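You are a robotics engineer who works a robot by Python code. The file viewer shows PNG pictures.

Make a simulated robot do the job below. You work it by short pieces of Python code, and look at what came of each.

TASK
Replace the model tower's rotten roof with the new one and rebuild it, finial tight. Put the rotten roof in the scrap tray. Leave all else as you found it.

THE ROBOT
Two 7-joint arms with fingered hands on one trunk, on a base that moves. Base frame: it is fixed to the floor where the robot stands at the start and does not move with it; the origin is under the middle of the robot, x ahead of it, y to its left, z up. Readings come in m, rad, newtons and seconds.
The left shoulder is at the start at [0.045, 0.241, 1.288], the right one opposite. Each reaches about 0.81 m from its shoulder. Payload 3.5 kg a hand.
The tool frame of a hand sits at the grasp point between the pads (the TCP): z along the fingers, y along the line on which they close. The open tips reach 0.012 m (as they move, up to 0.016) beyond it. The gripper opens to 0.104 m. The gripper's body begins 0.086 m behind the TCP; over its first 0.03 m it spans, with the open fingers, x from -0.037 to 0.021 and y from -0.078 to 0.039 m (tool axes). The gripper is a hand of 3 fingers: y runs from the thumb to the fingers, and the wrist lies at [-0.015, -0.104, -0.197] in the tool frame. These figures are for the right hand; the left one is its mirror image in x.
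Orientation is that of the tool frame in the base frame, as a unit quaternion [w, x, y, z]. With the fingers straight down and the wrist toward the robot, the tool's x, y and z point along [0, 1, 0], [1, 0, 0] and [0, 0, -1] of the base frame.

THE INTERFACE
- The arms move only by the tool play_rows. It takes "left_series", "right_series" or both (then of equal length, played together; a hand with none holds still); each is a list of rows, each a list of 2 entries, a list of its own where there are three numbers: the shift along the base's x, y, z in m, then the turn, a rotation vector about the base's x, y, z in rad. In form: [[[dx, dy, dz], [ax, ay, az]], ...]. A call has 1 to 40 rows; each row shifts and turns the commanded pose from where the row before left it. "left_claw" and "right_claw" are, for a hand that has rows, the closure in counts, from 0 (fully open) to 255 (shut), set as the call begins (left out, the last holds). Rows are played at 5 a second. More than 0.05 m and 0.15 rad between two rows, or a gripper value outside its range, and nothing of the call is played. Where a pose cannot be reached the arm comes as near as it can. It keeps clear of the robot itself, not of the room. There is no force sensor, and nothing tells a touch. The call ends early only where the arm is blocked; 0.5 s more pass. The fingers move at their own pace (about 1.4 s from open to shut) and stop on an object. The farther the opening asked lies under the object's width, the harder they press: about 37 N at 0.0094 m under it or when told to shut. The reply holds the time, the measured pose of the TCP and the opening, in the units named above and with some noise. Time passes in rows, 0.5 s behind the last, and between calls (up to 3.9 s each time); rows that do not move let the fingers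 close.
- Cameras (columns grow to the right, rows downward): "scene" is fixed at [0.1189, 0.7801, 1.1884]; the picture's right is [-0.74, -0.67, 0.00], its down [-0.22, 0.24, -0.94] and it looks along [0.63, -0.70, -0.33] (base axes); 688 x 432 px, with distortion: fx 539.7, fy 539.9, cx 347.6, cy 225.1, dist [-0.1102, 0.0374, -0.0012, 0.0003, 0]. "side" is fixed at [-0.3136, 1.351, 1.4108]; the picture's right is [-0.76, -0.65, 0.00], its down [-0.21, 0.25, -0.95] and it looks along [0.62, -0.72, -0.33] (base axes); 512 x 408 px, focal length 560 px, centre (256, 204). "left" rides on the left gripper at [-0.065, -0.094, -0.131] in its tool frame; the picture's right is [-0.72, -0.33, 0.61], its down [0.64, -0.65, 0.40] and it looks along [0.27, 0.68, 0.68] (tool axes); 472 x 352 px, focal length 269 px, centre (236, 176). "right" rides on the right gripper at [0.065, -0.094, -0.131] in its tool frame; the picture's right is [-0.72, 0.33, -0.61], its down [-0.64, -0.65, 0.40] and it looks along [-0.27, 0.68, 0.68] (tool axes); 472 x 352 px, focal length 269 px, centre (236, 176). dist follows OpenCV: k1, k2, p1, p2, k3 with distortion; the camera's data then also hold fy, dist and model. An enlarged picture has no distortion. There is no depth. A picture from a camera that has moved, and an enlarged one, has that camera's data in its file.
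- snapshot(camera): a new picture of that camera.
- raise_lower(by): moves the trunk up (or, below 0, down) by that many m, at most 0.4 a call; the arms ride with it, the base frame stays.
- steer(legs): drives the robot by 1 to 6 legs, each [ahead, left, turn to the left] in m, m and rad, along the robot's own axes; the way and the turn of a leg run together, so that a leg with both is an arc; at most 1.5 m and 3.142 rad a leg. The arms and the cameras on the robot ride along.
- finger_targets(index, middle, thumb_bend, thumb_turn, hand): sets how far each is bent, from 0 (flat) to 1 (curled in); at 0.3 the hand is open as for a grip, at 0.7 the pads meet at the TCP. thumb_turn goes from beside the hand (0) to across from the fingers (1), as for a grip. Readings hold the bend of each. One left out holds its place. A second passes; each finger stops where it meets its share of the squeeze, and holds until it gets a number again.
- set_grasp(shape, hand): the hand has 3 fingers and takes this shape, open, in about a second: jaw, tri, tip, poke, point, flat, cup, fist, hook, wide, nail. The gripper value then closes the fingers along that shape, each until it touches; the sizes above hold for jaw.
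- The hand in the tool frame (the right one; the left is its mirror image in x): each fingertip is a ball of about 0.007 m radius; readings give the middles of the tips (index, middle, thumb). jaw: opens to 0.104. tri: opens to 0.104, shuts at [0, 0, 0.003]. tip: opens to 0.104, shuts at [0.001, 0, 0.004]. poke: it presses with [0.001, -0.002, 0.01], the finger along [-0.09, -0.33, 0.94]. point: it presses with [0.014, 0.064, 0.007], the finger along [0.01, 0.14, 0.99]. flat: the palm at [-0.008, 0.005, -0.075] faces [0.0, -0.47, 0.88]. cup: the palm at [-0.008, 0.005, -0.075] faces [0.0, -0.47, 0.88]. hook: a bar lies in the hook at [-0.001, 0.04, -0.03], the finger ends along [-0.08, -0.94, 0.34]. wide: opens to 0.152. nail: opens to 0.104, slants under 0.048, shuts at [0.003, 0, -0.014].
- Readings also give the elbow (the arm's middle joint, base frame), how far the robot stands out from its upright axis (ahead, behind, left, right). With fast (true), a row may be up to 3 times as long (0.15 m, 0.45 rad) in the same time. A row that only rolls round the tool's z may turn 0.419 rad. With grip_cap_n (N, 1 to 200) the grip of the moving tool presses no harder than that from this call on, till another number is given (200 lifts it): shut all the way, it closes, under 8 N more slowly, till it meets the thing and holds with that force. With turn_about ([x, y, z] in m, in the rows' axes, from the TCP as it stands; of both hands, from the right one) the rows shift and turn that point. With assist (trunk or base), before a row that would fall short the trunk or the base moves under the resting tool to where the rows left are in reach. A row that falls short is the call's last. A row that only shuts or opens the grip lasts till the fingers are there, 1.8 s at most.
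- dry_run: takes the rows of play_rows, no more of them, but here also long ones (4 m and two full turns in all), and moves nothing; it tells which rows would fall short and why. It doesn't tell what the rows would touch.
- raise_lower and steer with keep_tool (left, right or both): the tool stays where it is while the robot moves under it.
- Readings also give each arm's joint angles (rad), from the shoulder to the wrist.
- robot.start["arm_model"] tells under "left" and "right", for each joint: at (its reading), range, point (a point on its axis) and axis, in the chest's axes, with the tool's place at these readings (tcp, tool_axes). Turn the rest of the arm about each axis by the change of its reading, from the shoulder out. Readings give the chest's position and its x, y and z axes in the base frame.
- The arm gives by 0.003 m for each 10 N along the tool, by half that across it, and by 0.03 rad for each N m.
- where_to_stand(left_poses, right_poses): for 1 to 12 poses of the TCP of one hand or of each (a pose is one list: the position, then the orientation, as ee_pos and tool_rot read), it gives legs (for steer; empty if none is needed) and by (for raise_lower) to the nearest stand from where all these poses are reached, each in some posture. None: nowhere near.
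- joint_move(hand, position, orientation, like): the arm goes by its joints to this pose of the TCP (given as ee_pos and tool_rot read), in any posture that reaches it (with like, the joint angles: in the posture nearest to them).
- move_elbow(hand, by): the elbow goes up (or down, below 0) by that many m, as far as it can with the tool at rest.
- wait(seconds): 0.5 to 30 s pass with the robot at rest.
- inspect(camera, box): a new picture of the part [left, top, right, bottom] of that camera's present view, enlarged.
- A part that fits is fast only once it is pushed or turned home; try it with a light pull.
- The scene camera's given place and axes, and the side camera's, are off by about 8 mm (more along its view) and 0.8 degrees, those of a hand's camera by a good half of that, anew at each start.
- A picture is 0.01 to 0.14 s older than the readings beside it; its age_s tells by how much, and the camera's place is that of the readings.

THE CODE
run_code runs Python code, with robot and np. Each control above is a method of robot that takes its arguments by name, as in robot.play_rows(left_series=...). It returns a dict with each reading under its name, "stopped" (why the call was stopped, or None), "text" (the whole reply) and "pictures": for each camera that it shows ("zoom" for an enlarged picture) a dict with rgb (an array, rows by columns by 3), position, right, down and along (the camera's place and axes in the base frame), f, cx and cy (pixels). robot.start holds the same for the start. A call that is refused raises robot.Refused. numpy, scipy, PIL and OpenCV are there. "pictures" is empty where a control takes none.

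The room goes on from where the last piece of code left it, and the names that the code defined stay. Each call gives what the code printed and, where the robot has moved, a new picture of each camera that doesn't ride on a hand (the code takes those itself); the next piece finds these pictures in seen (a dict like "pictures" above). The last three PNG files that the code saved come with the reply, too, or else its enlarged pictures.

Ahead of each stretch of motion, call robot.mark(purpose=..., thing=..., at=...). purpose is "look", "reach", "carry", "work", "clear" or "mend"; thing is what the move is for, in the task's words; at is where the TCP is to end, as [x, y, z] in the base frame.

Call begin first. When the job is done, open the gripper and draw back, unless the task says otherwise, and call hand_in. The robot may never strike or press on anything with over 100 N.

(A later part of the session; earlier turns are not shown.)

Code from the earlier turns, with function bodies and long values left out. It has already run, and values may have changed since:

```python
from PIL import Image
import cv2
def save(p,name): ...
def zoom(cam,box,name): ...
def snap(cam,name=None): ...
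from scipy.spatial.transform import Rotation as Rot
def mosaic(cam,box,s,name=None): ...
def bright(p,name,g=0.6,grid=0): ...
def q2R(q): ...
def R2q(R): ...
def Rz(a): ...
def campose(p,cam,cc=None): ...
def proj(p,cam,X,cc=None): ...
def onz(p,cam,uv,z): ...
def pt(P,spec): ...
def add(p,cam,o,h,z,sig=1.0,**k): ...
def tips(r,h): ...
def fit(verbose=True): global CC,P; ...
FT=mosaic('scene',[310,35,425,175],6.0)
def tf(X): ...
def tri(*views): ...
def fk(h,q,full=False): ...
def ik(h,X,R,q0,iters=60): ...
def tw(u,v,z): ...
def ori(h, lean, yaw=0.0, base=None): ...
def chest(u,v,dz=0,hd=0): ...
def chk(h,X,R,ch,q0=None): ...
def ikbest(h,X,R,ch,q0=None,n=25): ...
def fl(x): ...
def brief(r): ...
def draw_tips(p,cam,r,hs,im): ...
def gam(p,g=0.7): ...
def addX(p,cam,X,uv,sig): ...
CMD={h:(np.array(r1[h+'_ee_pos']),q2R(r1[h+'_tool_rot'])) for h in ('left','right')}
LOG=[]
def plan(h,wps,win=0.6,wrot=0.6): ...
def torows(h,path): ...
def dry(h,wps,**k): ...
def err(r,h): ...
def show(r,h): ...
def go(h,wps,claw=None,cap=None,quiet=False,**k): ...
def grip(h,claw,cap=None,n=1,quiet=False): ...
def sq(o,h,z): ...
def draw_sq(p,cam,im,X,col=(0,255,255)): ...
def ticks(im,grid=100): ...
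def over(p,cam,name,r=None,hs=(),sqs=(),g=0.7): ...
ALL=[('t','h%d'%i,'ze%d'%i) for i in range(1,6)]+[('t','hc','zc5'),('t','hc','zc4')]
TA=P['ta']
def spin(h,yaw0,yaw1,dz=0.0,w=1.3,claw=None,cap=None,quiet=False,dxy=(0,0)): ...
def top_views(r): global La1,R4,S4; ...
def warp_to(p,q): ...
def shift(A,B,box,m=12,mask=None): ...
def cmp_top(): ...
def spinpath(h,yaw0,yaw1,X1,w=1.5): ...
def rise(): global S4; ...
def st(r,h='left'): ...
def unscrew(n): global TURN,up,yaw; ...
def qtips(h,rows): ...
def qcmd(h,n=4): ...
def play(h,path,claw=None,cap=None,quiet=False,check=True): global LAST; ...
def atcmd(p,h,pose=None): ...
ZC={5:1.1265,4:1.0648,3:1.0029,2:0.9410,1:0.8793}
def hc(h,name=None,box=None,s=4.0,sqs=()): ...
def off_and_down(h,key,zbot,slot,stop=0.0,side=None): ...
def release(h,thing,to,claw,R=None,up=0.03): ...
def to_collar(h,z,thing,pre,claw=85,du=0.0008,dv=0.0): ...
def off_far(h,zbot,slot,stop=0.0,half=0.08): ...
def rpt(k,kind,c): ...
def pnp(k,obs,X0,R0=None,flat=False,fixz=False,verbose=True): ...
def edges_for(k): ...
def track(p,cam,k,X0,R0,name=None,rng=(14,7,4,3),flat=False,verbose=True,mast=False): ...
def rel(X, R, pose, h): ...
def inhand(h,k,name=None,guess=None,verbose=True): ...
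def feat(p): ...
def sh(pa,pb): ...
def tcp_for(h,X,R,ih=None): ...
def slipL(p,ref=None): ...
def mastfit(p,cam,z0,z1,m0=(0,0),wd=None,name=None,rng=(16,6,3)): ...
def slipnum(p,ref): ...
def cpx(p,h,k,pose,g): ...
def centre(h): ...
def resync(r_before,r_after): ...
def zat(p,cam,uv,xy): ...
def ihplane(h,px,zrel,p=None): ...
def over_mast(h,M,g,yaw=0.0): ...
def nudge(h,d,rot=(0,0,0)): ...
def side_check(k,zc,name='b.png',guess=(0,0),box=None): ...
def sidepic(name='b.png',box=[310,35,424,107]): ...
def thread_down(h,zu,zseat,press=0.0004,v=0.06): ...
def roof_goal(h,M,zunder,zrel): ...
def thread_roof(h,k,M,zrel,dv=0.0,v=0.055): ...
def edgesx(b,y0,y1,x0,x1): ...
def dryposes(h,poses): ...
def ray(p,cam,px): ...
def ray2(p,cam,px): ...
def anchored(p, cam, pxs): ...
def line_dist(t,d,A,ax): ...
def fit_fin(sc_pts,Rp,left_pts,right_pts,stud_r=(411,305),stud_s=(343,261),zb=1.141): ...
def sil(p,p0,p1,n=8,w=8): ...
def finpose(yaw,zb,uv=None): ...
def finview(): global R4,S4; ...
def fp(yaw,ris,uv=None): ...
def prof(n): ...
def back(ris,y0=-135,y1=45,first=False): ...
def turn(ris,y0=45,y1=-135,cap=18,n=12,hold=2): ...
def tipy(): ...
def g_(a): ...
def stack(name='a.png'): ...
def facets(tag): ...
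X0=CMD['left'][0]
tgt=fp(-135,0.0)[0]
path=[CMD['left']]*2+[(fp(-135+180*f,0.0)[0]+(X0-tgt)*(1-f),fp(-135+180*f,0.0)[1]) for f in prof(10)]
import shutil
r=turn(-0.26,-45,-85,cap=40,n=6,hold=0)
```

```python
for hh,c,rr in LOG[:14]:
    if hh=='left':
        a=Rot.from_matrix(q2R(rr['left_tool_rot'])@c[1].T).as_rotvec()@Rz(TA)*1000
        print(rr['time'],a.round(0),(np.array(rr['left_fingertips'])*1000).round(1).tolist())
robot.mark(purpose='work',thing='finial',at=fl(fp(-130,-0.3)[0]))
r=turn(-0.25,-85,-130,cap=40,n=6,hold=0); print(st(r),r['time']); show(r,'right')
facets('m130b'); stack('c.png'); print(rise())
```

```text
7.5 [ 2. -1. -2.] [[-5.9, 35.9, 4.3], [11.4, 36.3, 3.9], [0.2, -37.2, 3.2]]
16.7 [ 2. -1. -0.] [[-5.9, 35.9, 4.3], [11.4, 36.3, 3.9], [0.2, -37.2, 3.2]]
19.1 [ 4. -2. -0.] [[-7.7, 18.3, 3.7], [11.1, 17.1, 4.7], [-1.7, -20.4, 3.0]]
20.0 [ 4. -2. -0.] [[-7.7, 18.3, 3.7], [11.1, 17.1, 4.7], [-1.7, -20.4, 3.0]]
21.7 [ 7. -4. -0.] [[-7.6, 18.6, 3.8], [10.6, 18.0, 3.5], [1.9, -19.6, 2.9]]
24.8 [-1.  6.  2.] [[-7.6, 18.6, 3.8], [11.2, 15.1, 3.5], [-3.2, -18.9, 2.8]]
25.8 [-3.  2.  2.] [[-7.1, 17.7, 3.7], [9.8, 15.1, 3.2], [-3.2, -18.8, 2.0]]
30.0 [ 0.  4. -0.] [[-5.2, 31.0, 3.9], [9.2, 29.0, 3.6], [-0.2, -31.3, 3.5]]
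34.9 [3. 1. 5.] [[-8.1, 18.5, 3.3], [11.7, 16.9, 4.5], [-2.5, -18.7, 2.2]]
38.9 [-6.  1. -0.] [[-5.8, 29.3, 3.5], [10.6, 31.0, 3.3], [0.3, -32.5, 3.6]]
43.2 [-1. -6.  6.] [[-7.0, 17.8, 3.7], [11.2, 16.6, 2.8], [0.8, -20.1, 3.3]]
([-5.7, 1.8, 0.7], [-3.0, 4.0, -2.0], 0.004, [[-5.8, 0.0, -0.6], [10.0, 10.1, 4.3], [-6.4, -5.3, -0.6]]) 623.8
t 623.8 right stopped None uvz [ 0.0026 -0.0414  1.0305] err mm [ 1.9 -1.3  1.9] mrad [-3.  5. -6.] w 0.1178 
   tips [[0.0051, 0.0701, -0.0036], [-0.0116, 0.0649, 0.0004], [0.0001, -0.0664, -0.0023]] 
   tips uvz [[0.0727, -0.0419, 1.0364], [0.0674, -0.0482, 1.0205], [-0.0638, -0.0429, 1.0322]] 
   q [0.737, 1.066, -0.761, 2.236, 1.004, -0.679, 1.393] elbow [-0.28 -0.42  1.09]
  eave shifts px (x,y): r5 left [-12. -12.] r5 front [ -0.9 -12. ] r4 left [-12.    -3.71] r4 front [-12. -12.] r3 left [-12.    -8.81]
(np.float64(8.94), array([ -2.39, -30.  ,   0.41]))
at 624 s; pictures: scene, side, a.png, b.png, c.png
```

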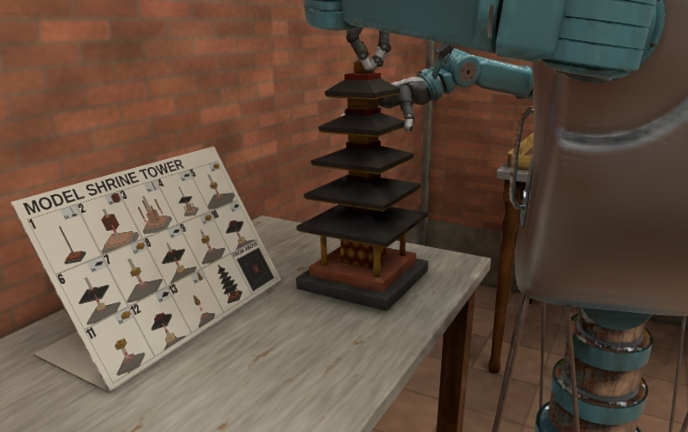

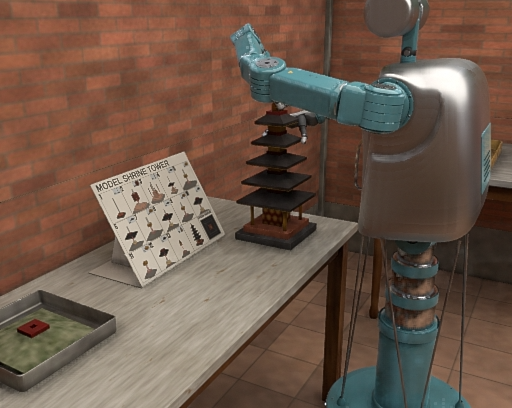

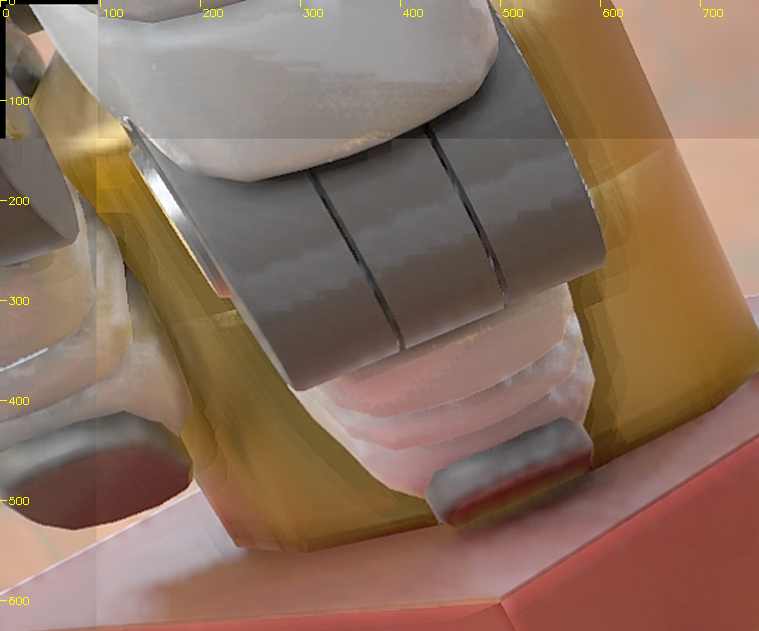

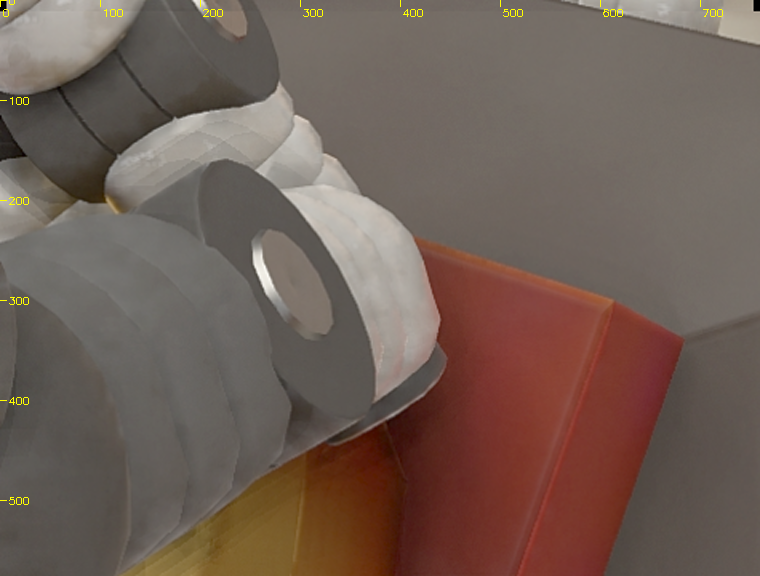

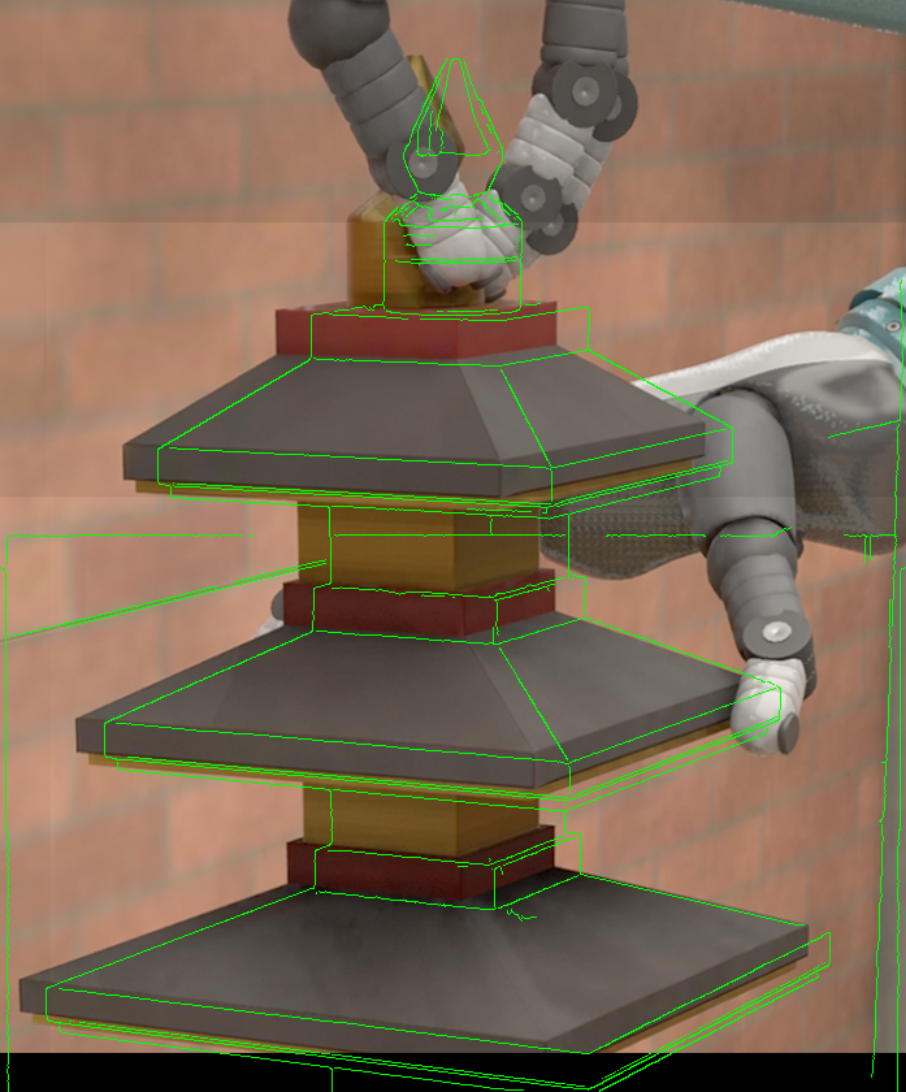

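```python
h='left'; Xc,Rc=CMD[h]
T1=Xc+Rc@np.array([-0.014,0.005,0]); T2=Xc+Rc@np.array([-0.019,0.003,-0.002])
robot.mark(purpose='mend',thing='finial',at=fl(T2))
r=go(h,[(T1,None,0.02)],win=0.3)
r=go(h,[(T2,None,0.015)],win=0.3,claw=135); show(r,'right')
stack('c.png'); print(rise())
La1=hc('left','a.png')
bb=mosaic('scene',[285,200,440,320],4.5); over(bb,'scene','b.png',None,[],ALL)
```

```text
t 625.7 left stopped None uvz [-0.0139  0.0014  1.141 ] err mm [-0.7 -5.6 -0.4] mrad [-11.  -4.  -2.] w 0.0 
   tips [[-0.0048, -0.0039, -0.0003], [0.0106, 0.0029, 0.0047], [-0.014, 0.012, -0.007]] 
   tips uvz [[-0.0151, 0.0075, 1.1412], [-0.0077, -0.0077, 1.1364], [-0.0324, 0.0013, 1.1479]] 
   q [1.861, 0.01, -1.34, 1.025, 2.201, -1.597, -1.15] elbow [-0.1   0.29  1.26]
t 627.8 left stopped None uvz [-0.0168  0.0115  1.144 ] err mm [-1.  -0.2  0.6] mrad [-3. -1.  6.] w 0.0489 
   tips [[-0.006, 0.0304, 0.0053], [0.0111, 0.0318, 0.0032], [0.0007, -0.0334, 0.0039]] 
   tips uvz [[-0.0408, -0.008, 1.1387], [-0.0285, -0.02, 1.1409], [0.0051, 0.0368, 1.1401]] 
   q [1.861, 0.044, -1.335, 1.07, 2.203, -1.599, -1.124] elbow [-0.1   0.3   1.26]
t 627.8 right stopped None uvz [ 4.0000e-04 -4.1300e-02  1.0286e+00] err mm [-0.3 -1.2  0. ] mrad [ 2.  3. -0.] w 0.1166 
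   tips [[0.0058, 0.0665, -0.002], [-0.0113, 0.0631, 0.0021], [-0.0007, -0.0643, -0.0018]] 
   tips uvz [[0.0669, -0.0396, 1.0343], [0.0635, -0.046, 1.018], [-0.0639, -0.0431, 1.0292]] 
   q [0.744, 1.075, -0.752, 2.255, 1.009, -0.686, 1.401] elbow [-0.28 -0.42  1.09]
  eave shifts px (x,y): r5 left [-12.    -1.23] r5 front [-1.04 -3.22] r4 left [-12.    -0.63] r4 front [-12.    -0.68] r3 left [-12.    -3.99]
(np.float64(-0.51256), array([-14.43,   1.72,   0.78]))
at 628 s; pictures: scene, side, c.png, a.png, b.png
```

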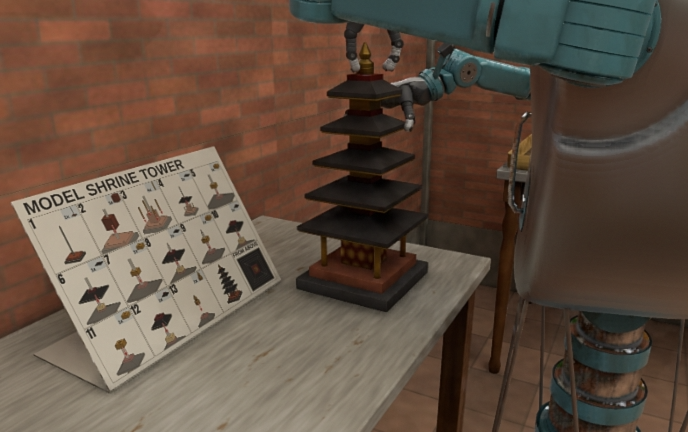

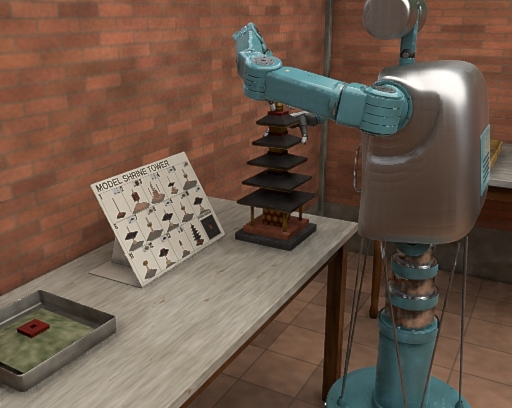

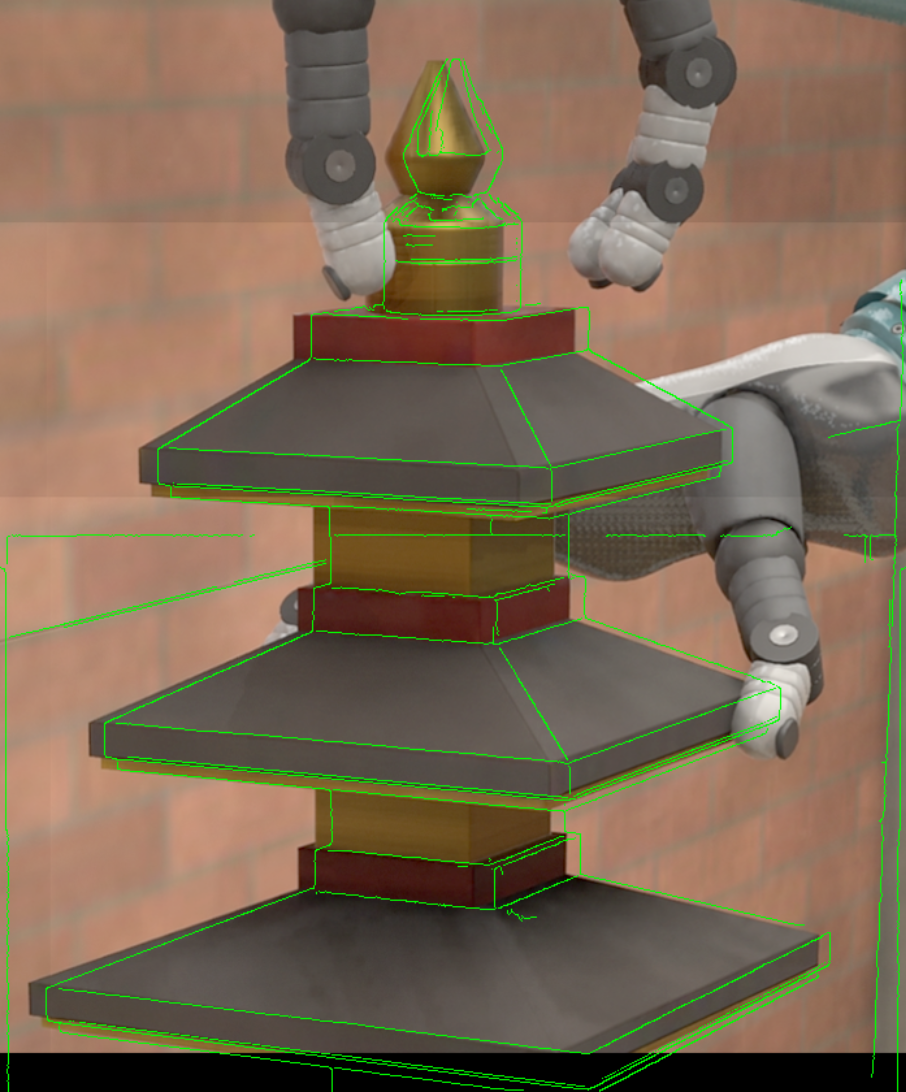

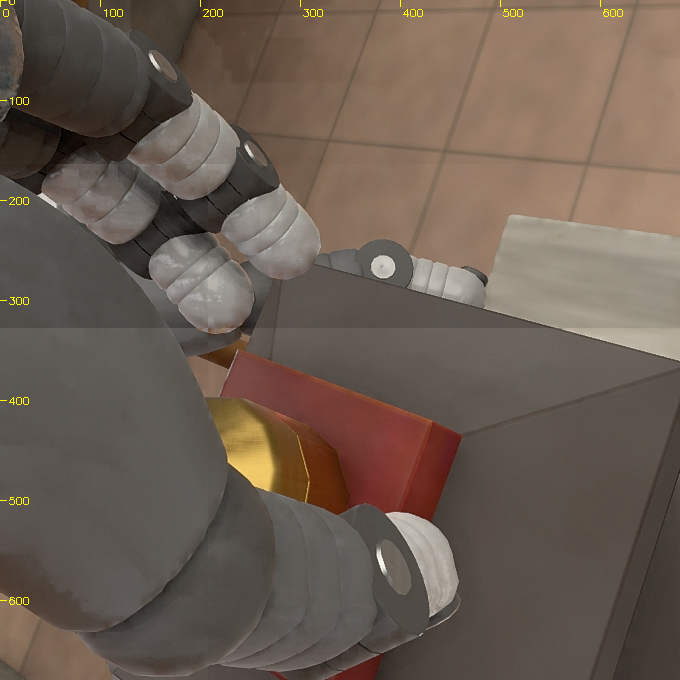

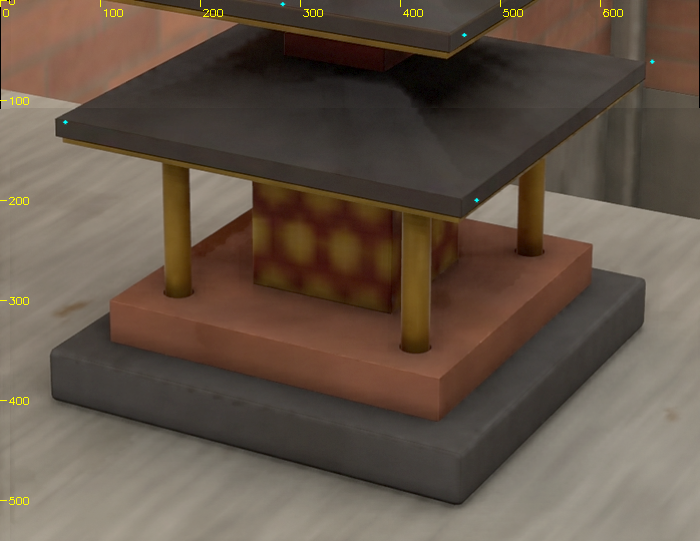

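```python
CMD['left']=(qcmd('left'),CMD['left'][1]); print(np.round(tf(CMD['left'][0]),4))
pL=atcmd(mosaic('left',[190,170,400,352],4.0),'left')
X5,R5=track(pL,'left',5,tw(0.004,0.002,ZC[5]),Rz(TA-0.06),'c.png',flat=True)
pRr=atcmd(mosaic('right',[10,40,260,240],3.0),'right')
X5r,R5r=track(pRr,'right',5,tw(0.003,0.005,ZC[5]),Rz(TA-0.06),None,flat=True)
facets('free1')
B=warp_to(mosaic('scene',[310,25,424,95],6.0),FT)
im=np.concatenate([g_(FT['rgb'])[30:290,270:420],g_(B)[30:290,256:406]],1); im=cv2.resize(im,None,fx=3.2,fy=3.2,interpolation=cv2.INTER_CUBIC); ticks(im); Image.fromarray(im).save('b.png')
```

```text
[-0.0159  0.0119  1.144 ]
  uvz [ 3.3000e-03 -2.0000e-04  1.1266e+00] rot [-0.03 -0.16 -3.12] inl 93 / 125
  uvz [0.0041 0.0048 1.1269] rot [-0.  -0.  -3.4] inl 135 / 161
at 628 s; pictures: scene, side, c.png, a.png, b.png
```

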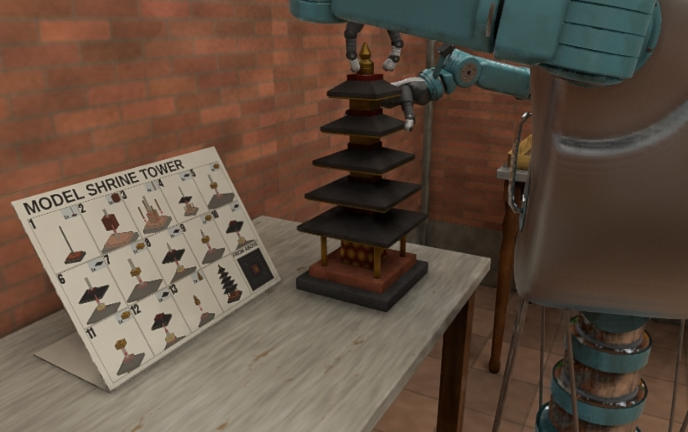

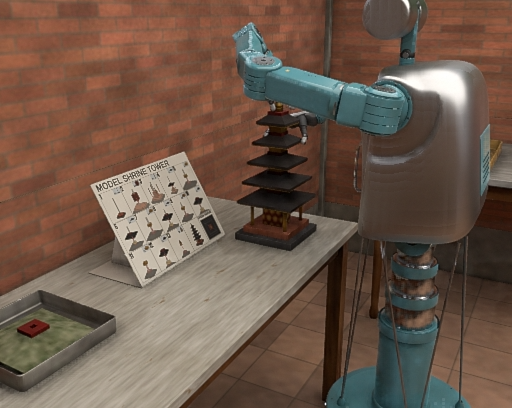

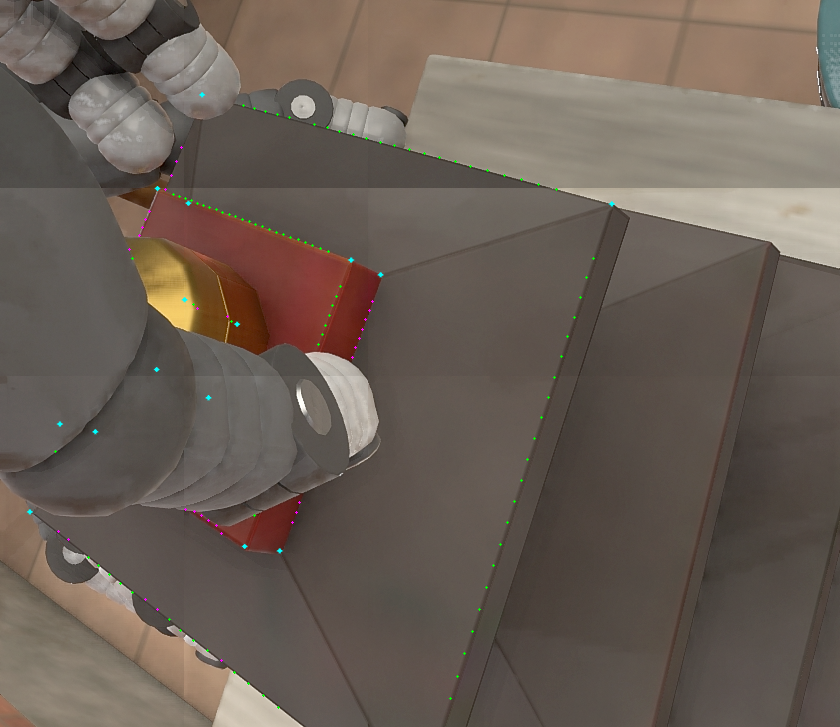

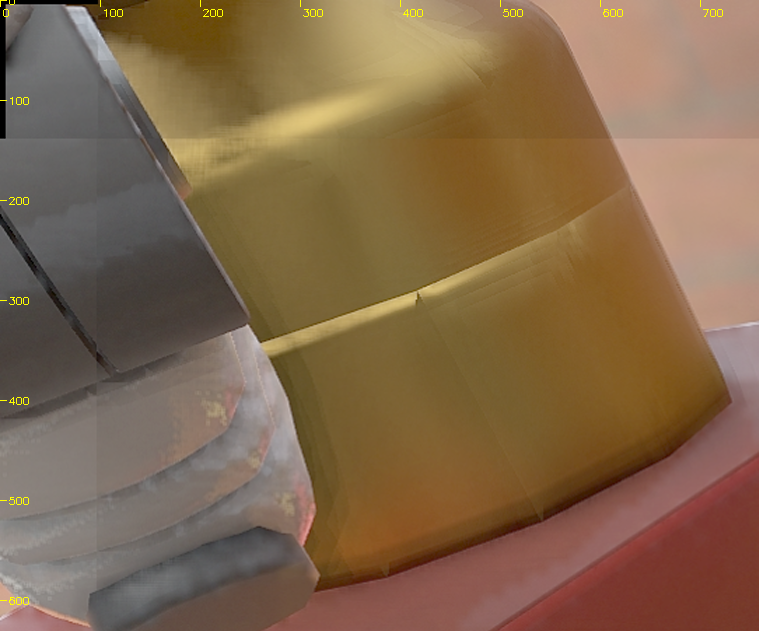

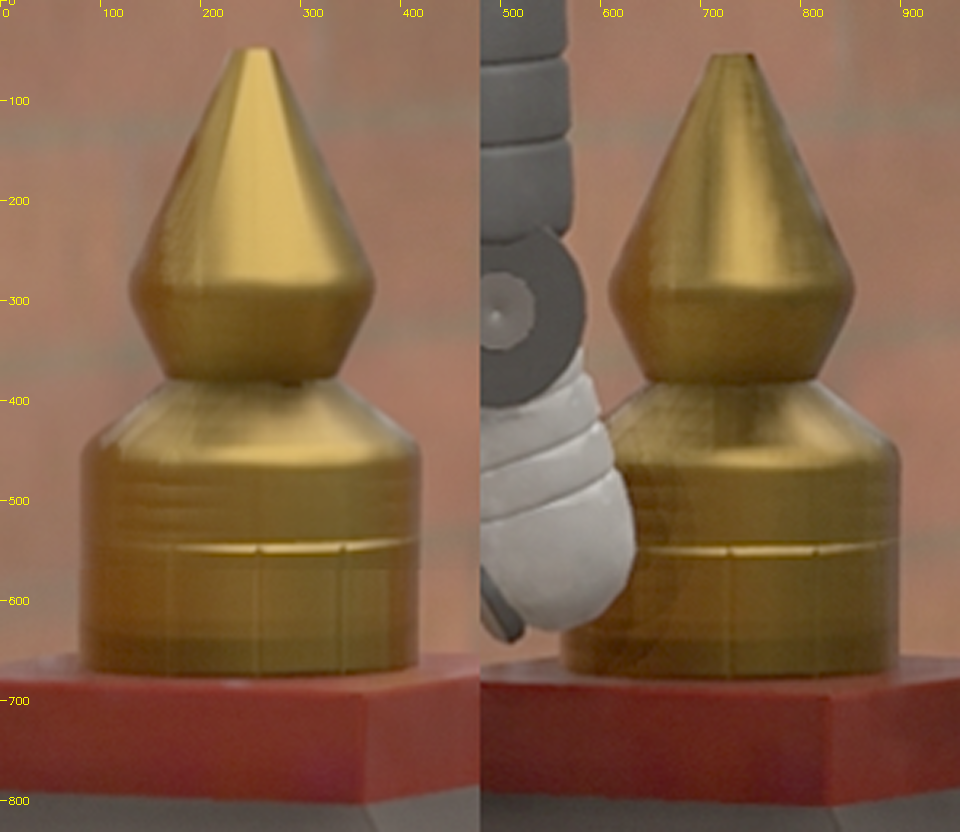

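```python
Buv=np.array([0.0042,0.0002]); dT2=np.array([0.0018,0.0,0.0165])
X0=CMD['left'][0]; tgt=fp(-130,-0.4)[0]
yaws=[-129,-125,-118,-110,-102,-86,-66,-46,-30,-22,-20]; fs=[0.12,0.4,0.7,0.92,1,1,1,1,1,1,1]
path=[(fp(y,-0.4)[0]+(X0-tgt)*(1-f),fp(y,-0.4)[1]) for y,f in zip(yaws,fs)]
for X,R in path: print(np.round((R.T@(tw(Buv[0],Buv[1],X[2])-X))[:2]*1000,1),end=' ')
robot.mark(purpose='mend',thing='finial',at=fl(path[-1][0]))
r=play('left',path,claw=125); 
La0=hc('left','c.png'); facets('o20')
pL=atcmd(mosaic('left',[190,170,400,352],4.0),'left')
X5,R5=track(pL,'left',5,tw(0.004,0.0,ZC[5]),Rz(TA-0.055),None,flat=True)
```

```text
[20.5 -3.2] [14.6 -1.3] [8.3 0.2] [3.5 0.3] [1.8 0. ] [1.8 0. ] [1.8 0. ] [1.8 0. ] [1.8 0. ] [ 1.8 -0. ] [1.8 0. ] t 630.6 left stopped None uvz [ 0.0027 -0.0018  1.142 ] err mm [-0.9 -0.3 -0.4] mrad [ 3. -5.  2.] w 0.0522 
   tips [[-0.0055, 0.033, 0.0041], [0.0104, 0.0335, 0.0037], [0.0004, -0.0351, 0.0034]] 
   tips uvz [[0.0319, -0.0182, 1.138], [0.0377, -0.0035, 1.1385], [-0.0302, 0.0105, 1.1385]] 
   q [2.306, 0.112, -1.792, 1.709, 1.525, -1.141, 1.314] elbow [-0.14  0.32  1.38]
  uvz [ 5.3000e-03 -1.0000e-04  1.1253e+00] rot [ 0.71 -0.15 -2.93] inl 110 / 126
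at 631 s; pictures: scene, side, c.png, a.png, b.png
```

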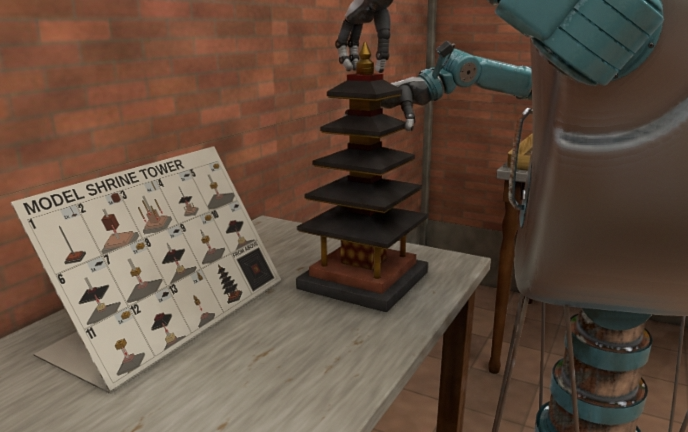

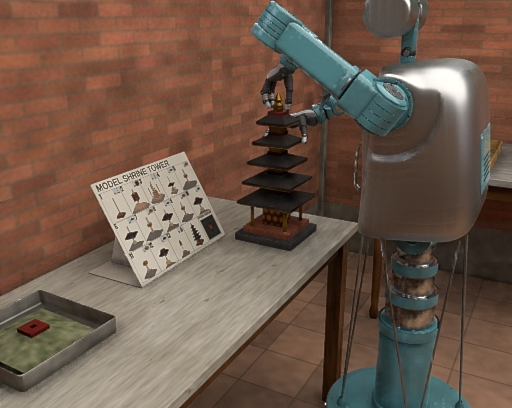

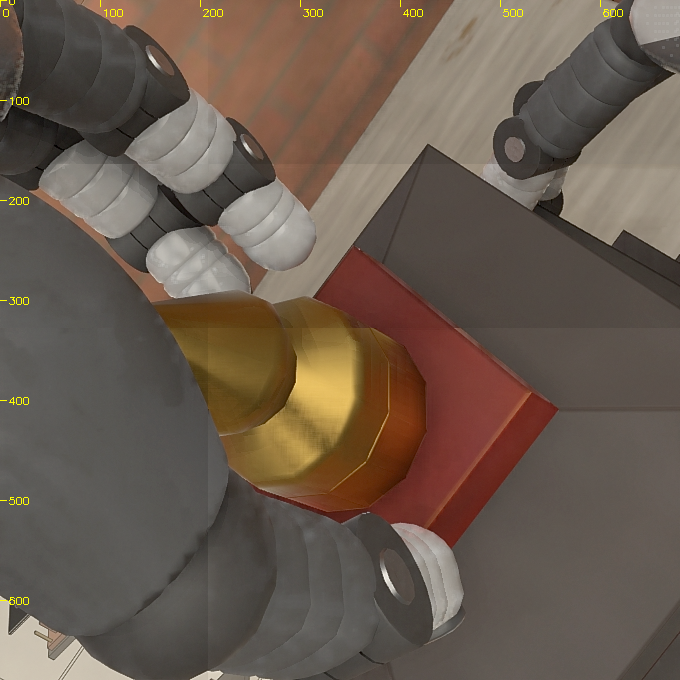

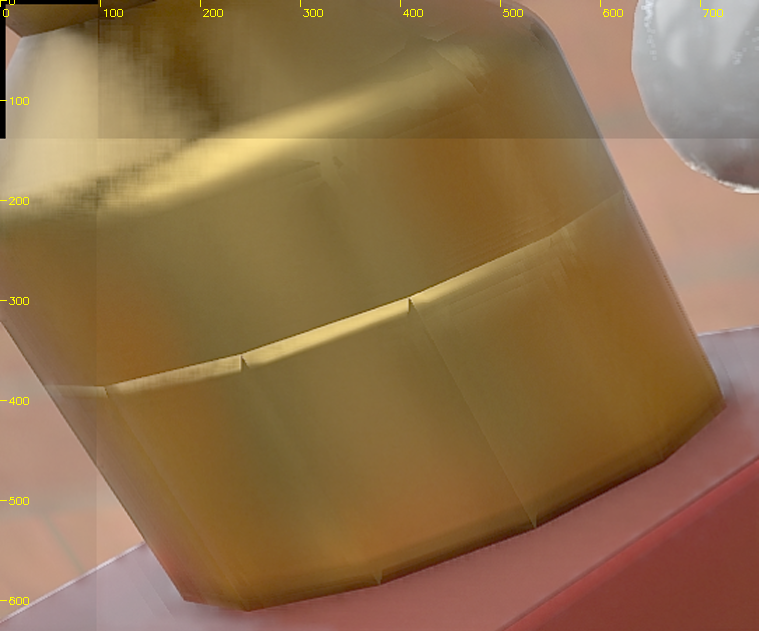

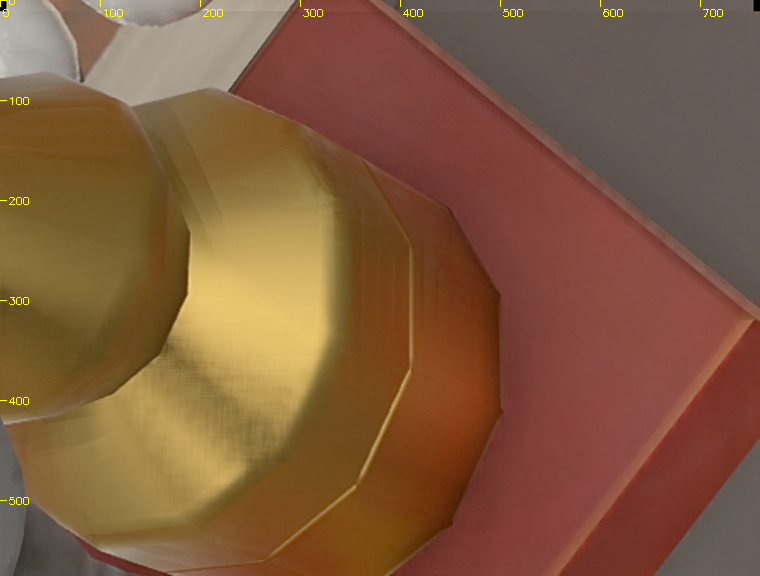

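```python
robot.mark(purpose='work',thing='finial',at=fl(fp(-35,-0.4)[0]))
r=turn(-0.4,-20,-35,cap=22,n=4,hold=4); print(st(r),r['time']); show(r,'right')
facets('t35')
```

```text
([0.8, 1.9, 0.6], [8.0, -3.0, 11.0], 0.0227, [[-4.7, 18.6, 4.0], [11.9, 18.7, 3.4], [-5.2, -19.5, 2.3]]) 634.1
t 634.1 right stopped None uvz [ 1.0000e-03 -4.1000e-02  1.0288e+00] err mm [ 0.3 -0.9  0.2] mrad [-3.  4.  0.] w 0.1161 
   tips [[0.0065, 0.0661, -0.0022], [-0.0108, 0.0623, 0.0024], [-0.0002, -0.0656, -0.0023]] 
   tips uvz [[0.0671, -0.039, 1.0351], [0.0632, -0.0452, 1.0183], [-0.0646, -0.043, 1.0303]] 
   q [0.735, 1.07, -0.757, 2.244, 1.0, -0.681, 1.398] elbow [-0.28 -0.42  1.09]
at 634 s; pictures: scene, side, a.png, b.png
```

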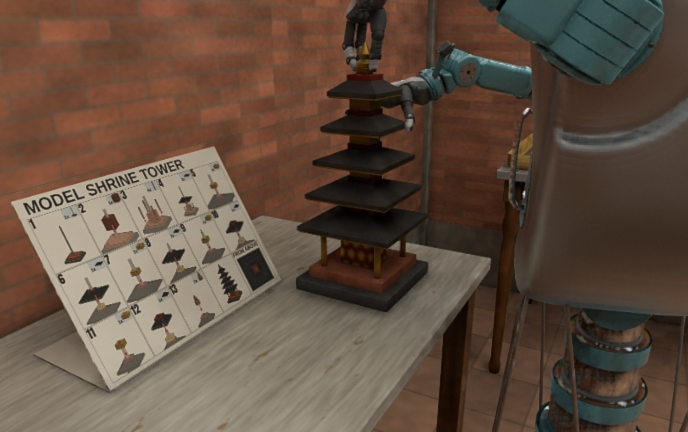

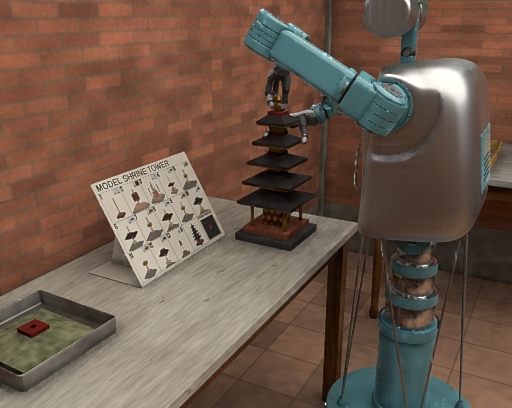

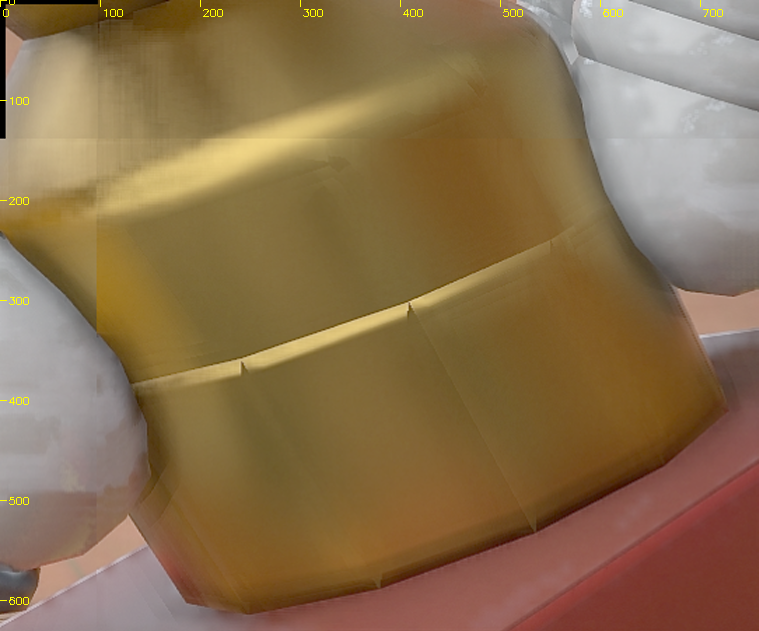

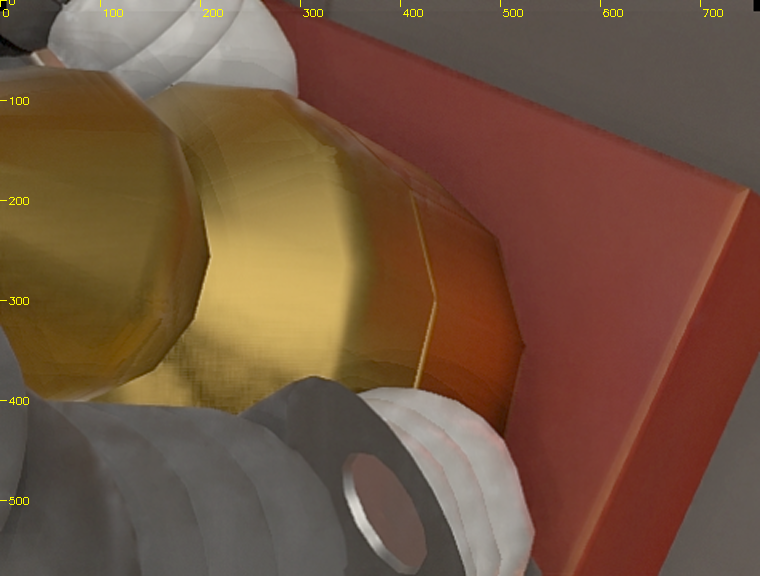

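```python
XL=tf(CMD['left'][0]); XR=tf(CMD['right'][0])
endL=tw(-0.03,0.20,1.16); endR=tw(-0.02,-0.19,1.05)
pl=[CMD['left']]*3+plan('left',[(tw(XL[0],XL[1],1.205),None,0.07),(tw(-0.005,0.07,1.215),ori('left',10,-25),0.12),(endL,ori('left',25,-15),0.14)],win=0.5)
pr=[CMD['right']]*4+plan('right',[(tw(XR[0],-0.10,1.033),None,0.06),(endR,ori('right',48),0.10)],win=0.5)
n=max(len(pl),len(pr)); pl+= [pl[-1]]*(n-len(pl)); pr+=[pr[-1]]*(n-len(pr))
kw=dict(left_series=torows('left',pl),right_series=torows('right',pr))
t=robot.dry_run(**kw)['text']; print(n,t)
if t.startswith('every row') and 'fall short' not in t:
    robot.mark(purpose='clear',thing='finial',at=fl(endL))
    r=robot.play_rows(left_claw=90,right_claw=10,**kw); LAST=r; CMD['left']=pl[-1]; CMD['right']=pr[-1]
    show(r,'left'); show(r,'right')
    full=mosaic('scene',[270,25,460,320],3.0); over(full,'scene','a.png',None,[],[])
    stack('c.png'); print(rise())
    tr=mosaic('side',[0,270,140,400],4.0); over(tr,'side','b.png')
```

```text
19 every row is in reach
left fingertips at the last pose, as now bent (base frame): [[0.687, 0.193, 1.159], [0.687, 0.208, 1.153], [0.649, 0.195, 1.16]]
right fingertips at the last pose, as now bent (base frame): [[0.825, -0.162, 1.055], [0.823, -0.171, 1.04], [0.697, -0.195, 1.051]]
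t 639.7 left stopped None uvz [-0.0288  0.2     1.1615] err mm [ 1.2 -0.   1.5] mrad [ 2.  2. -1.] w 0.0669 
   tips [[-0.0061, 0.0409, 0.0039], [0.0118, 0.0403, 0.0039], [0.0004, -0.0406, 0.0032]] 
   tips uvz [[0.0088, 0.1824, 1.1604], [0.0124, 0.1983, 1.1529], [-0.0683, 0.2096, 1.1585]] 
   q [2.246, 1.044, -1.73, 2.185, 1.679, -0.969, 1.098] elbow [-0.25  0.56  1.3 ]
t 639.7 right stopped None uvz [-0.0187 -0.1913  1.0501] err mm [ 1.3 -1.3  0.1] mrad [5. 1. 0.] w 0.1474 
   tips [[0.0061, 0.0799, -0.0117], [-0.011, 0.08, -0.0104], [-0.0003, -0.0818, -0.0136]] 
   tips uvz [[0.0612, -0.1959, 1.0624], [0.0613, -0.2063, 1.0487], [-0.1005, -0.2016, 1.059]] 
   q [0.663, 1.623, -0.7, 2.157, 1.95, -0.45, 0.571] elbow [-0.37 -0.47  1.22]
  eave shifts px (x,y): r5 left [-12.    -0.91] r5 front [-11.48  -0.92] r4 left [-12.     0.04] r4 front [-12.    -0.06] r3 left [-12.    -2.97]
(np.float64(-0.22946), array([-14.23,   0.77,   0.97]))
at 640 s; pictures: scene, side, a.png, c.png, b.png
```

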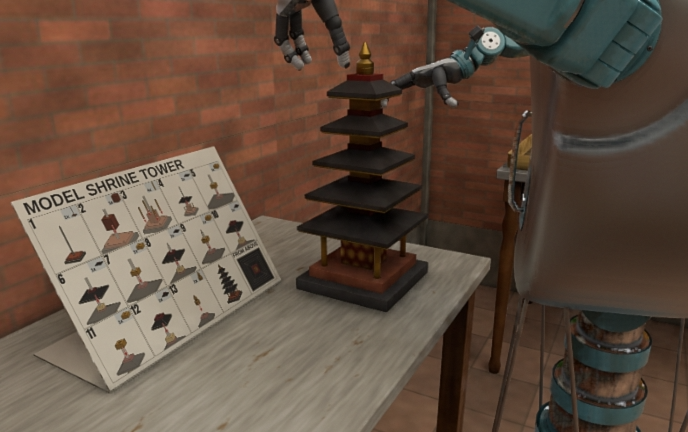

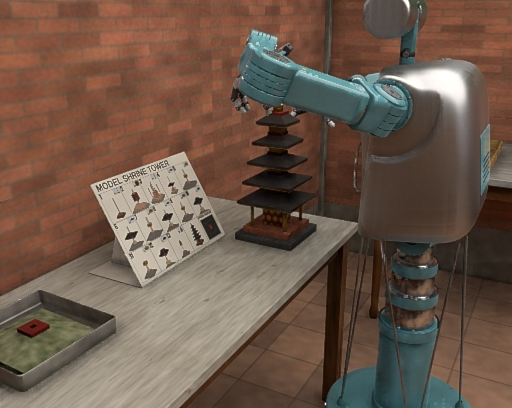

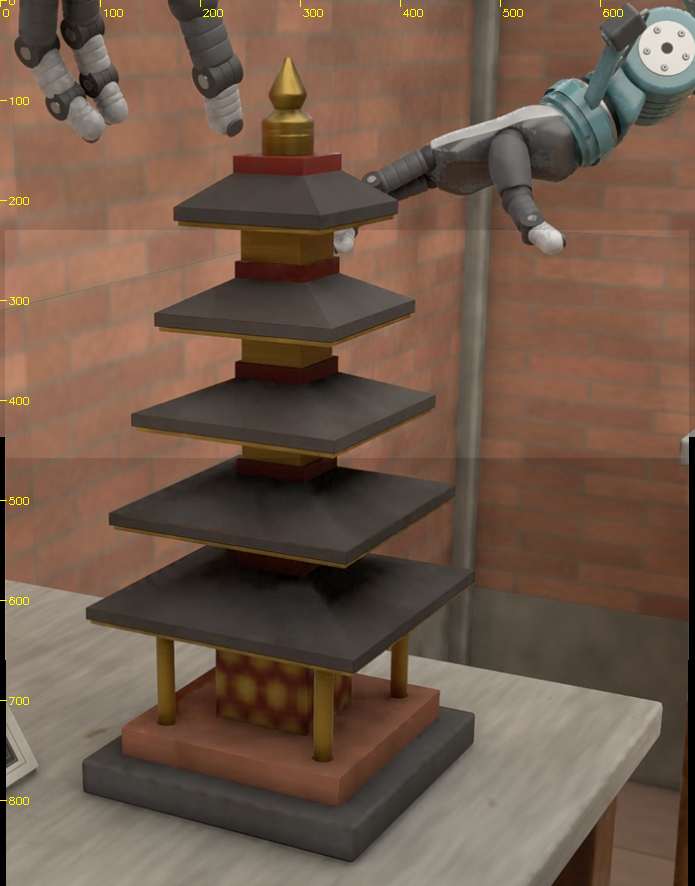

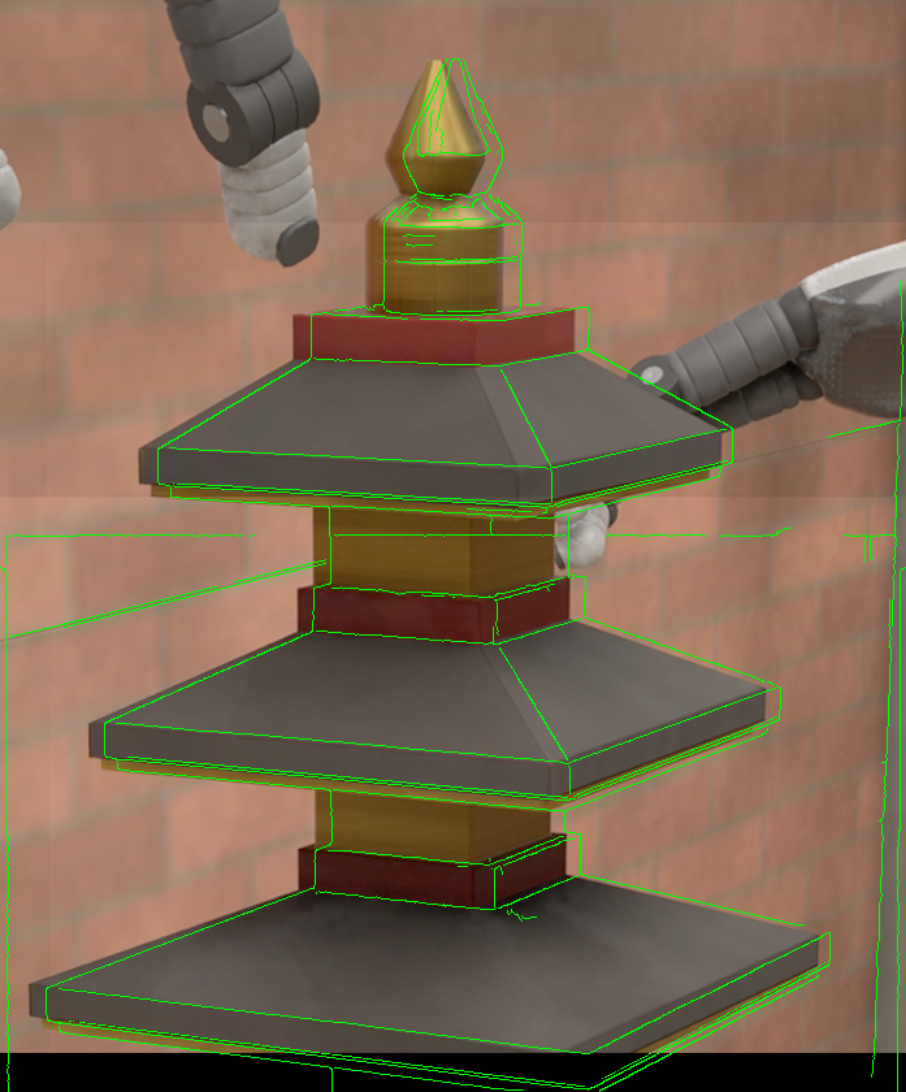

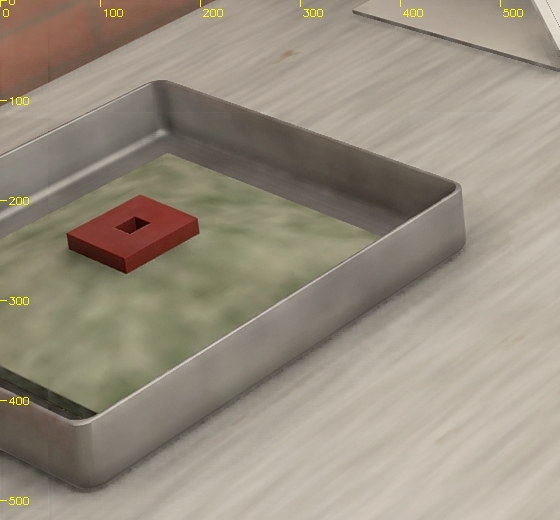

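```python
s0=robot.start['pictures']
a=np.concatenate([s0['scene']['rgb'],robot.snapshot(camera='scene')['pictures']['scene']['rgb']],0); Image.fromarray(a).save('a.png')
a=np.concatenate([s0['side']['rgb'],robot.snapshot(camera='side')['pictures']['side']['rgb']],1); Image.fromarray(a).save('b.png')
a=np.concatenate([gam(robot.snapshot(camera=c)['pictures'][c],0.7) for c in ('left','right')],1); Image.fromarray(cv2.resize(a,None,fx=1.5,fy=1.5)).save('c.png')
```

```text
at 640 s; pictures: a.png, b.png, c.png
```

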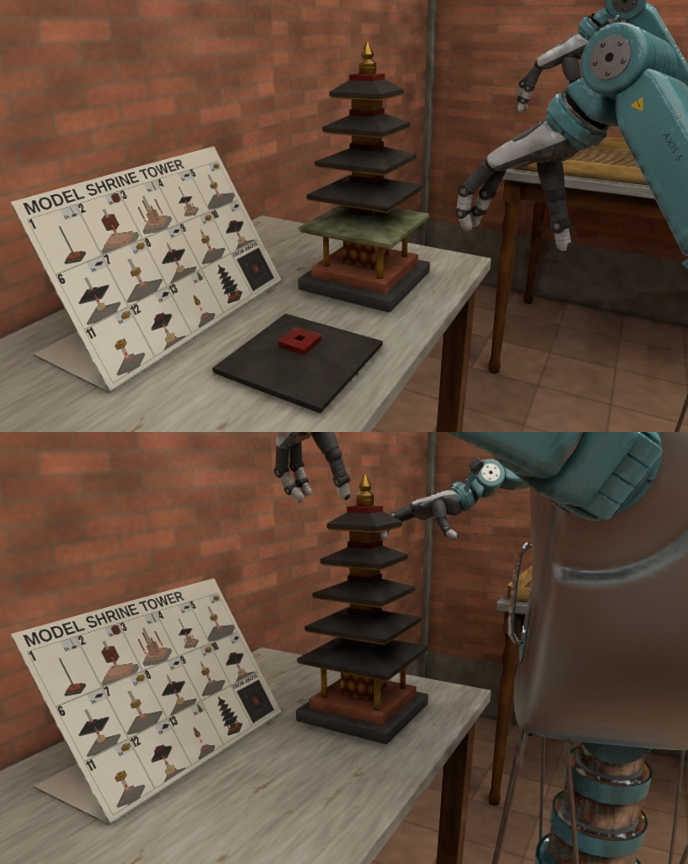

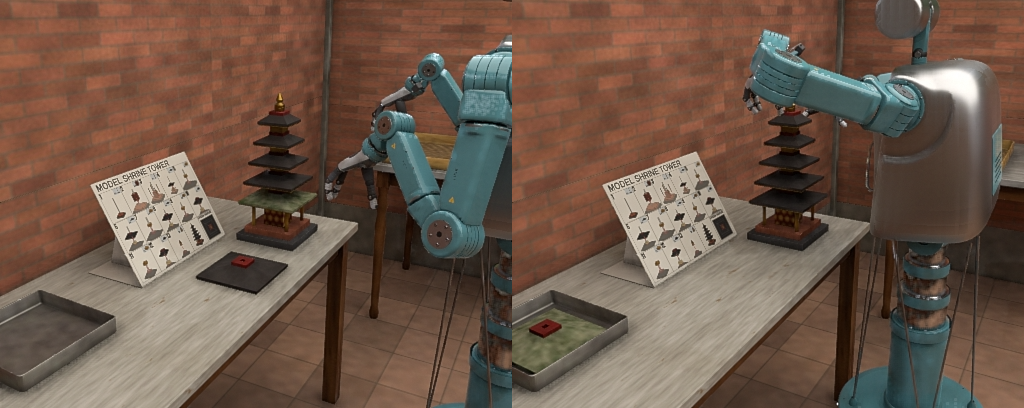

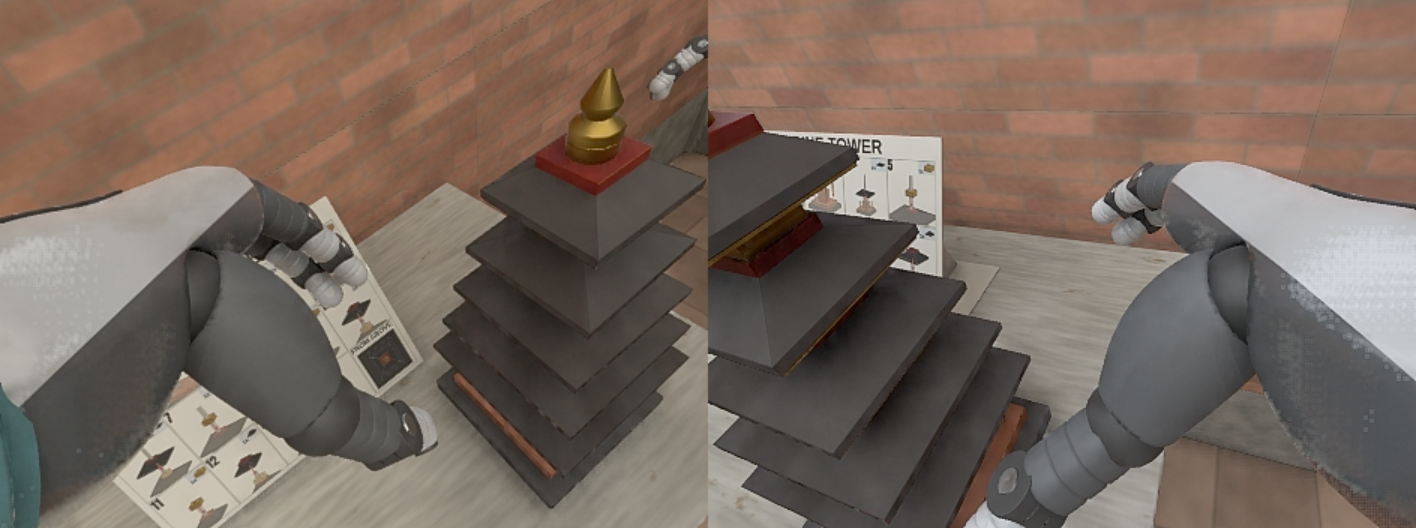

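Request:
hand_in()

```text
Handed in.
```

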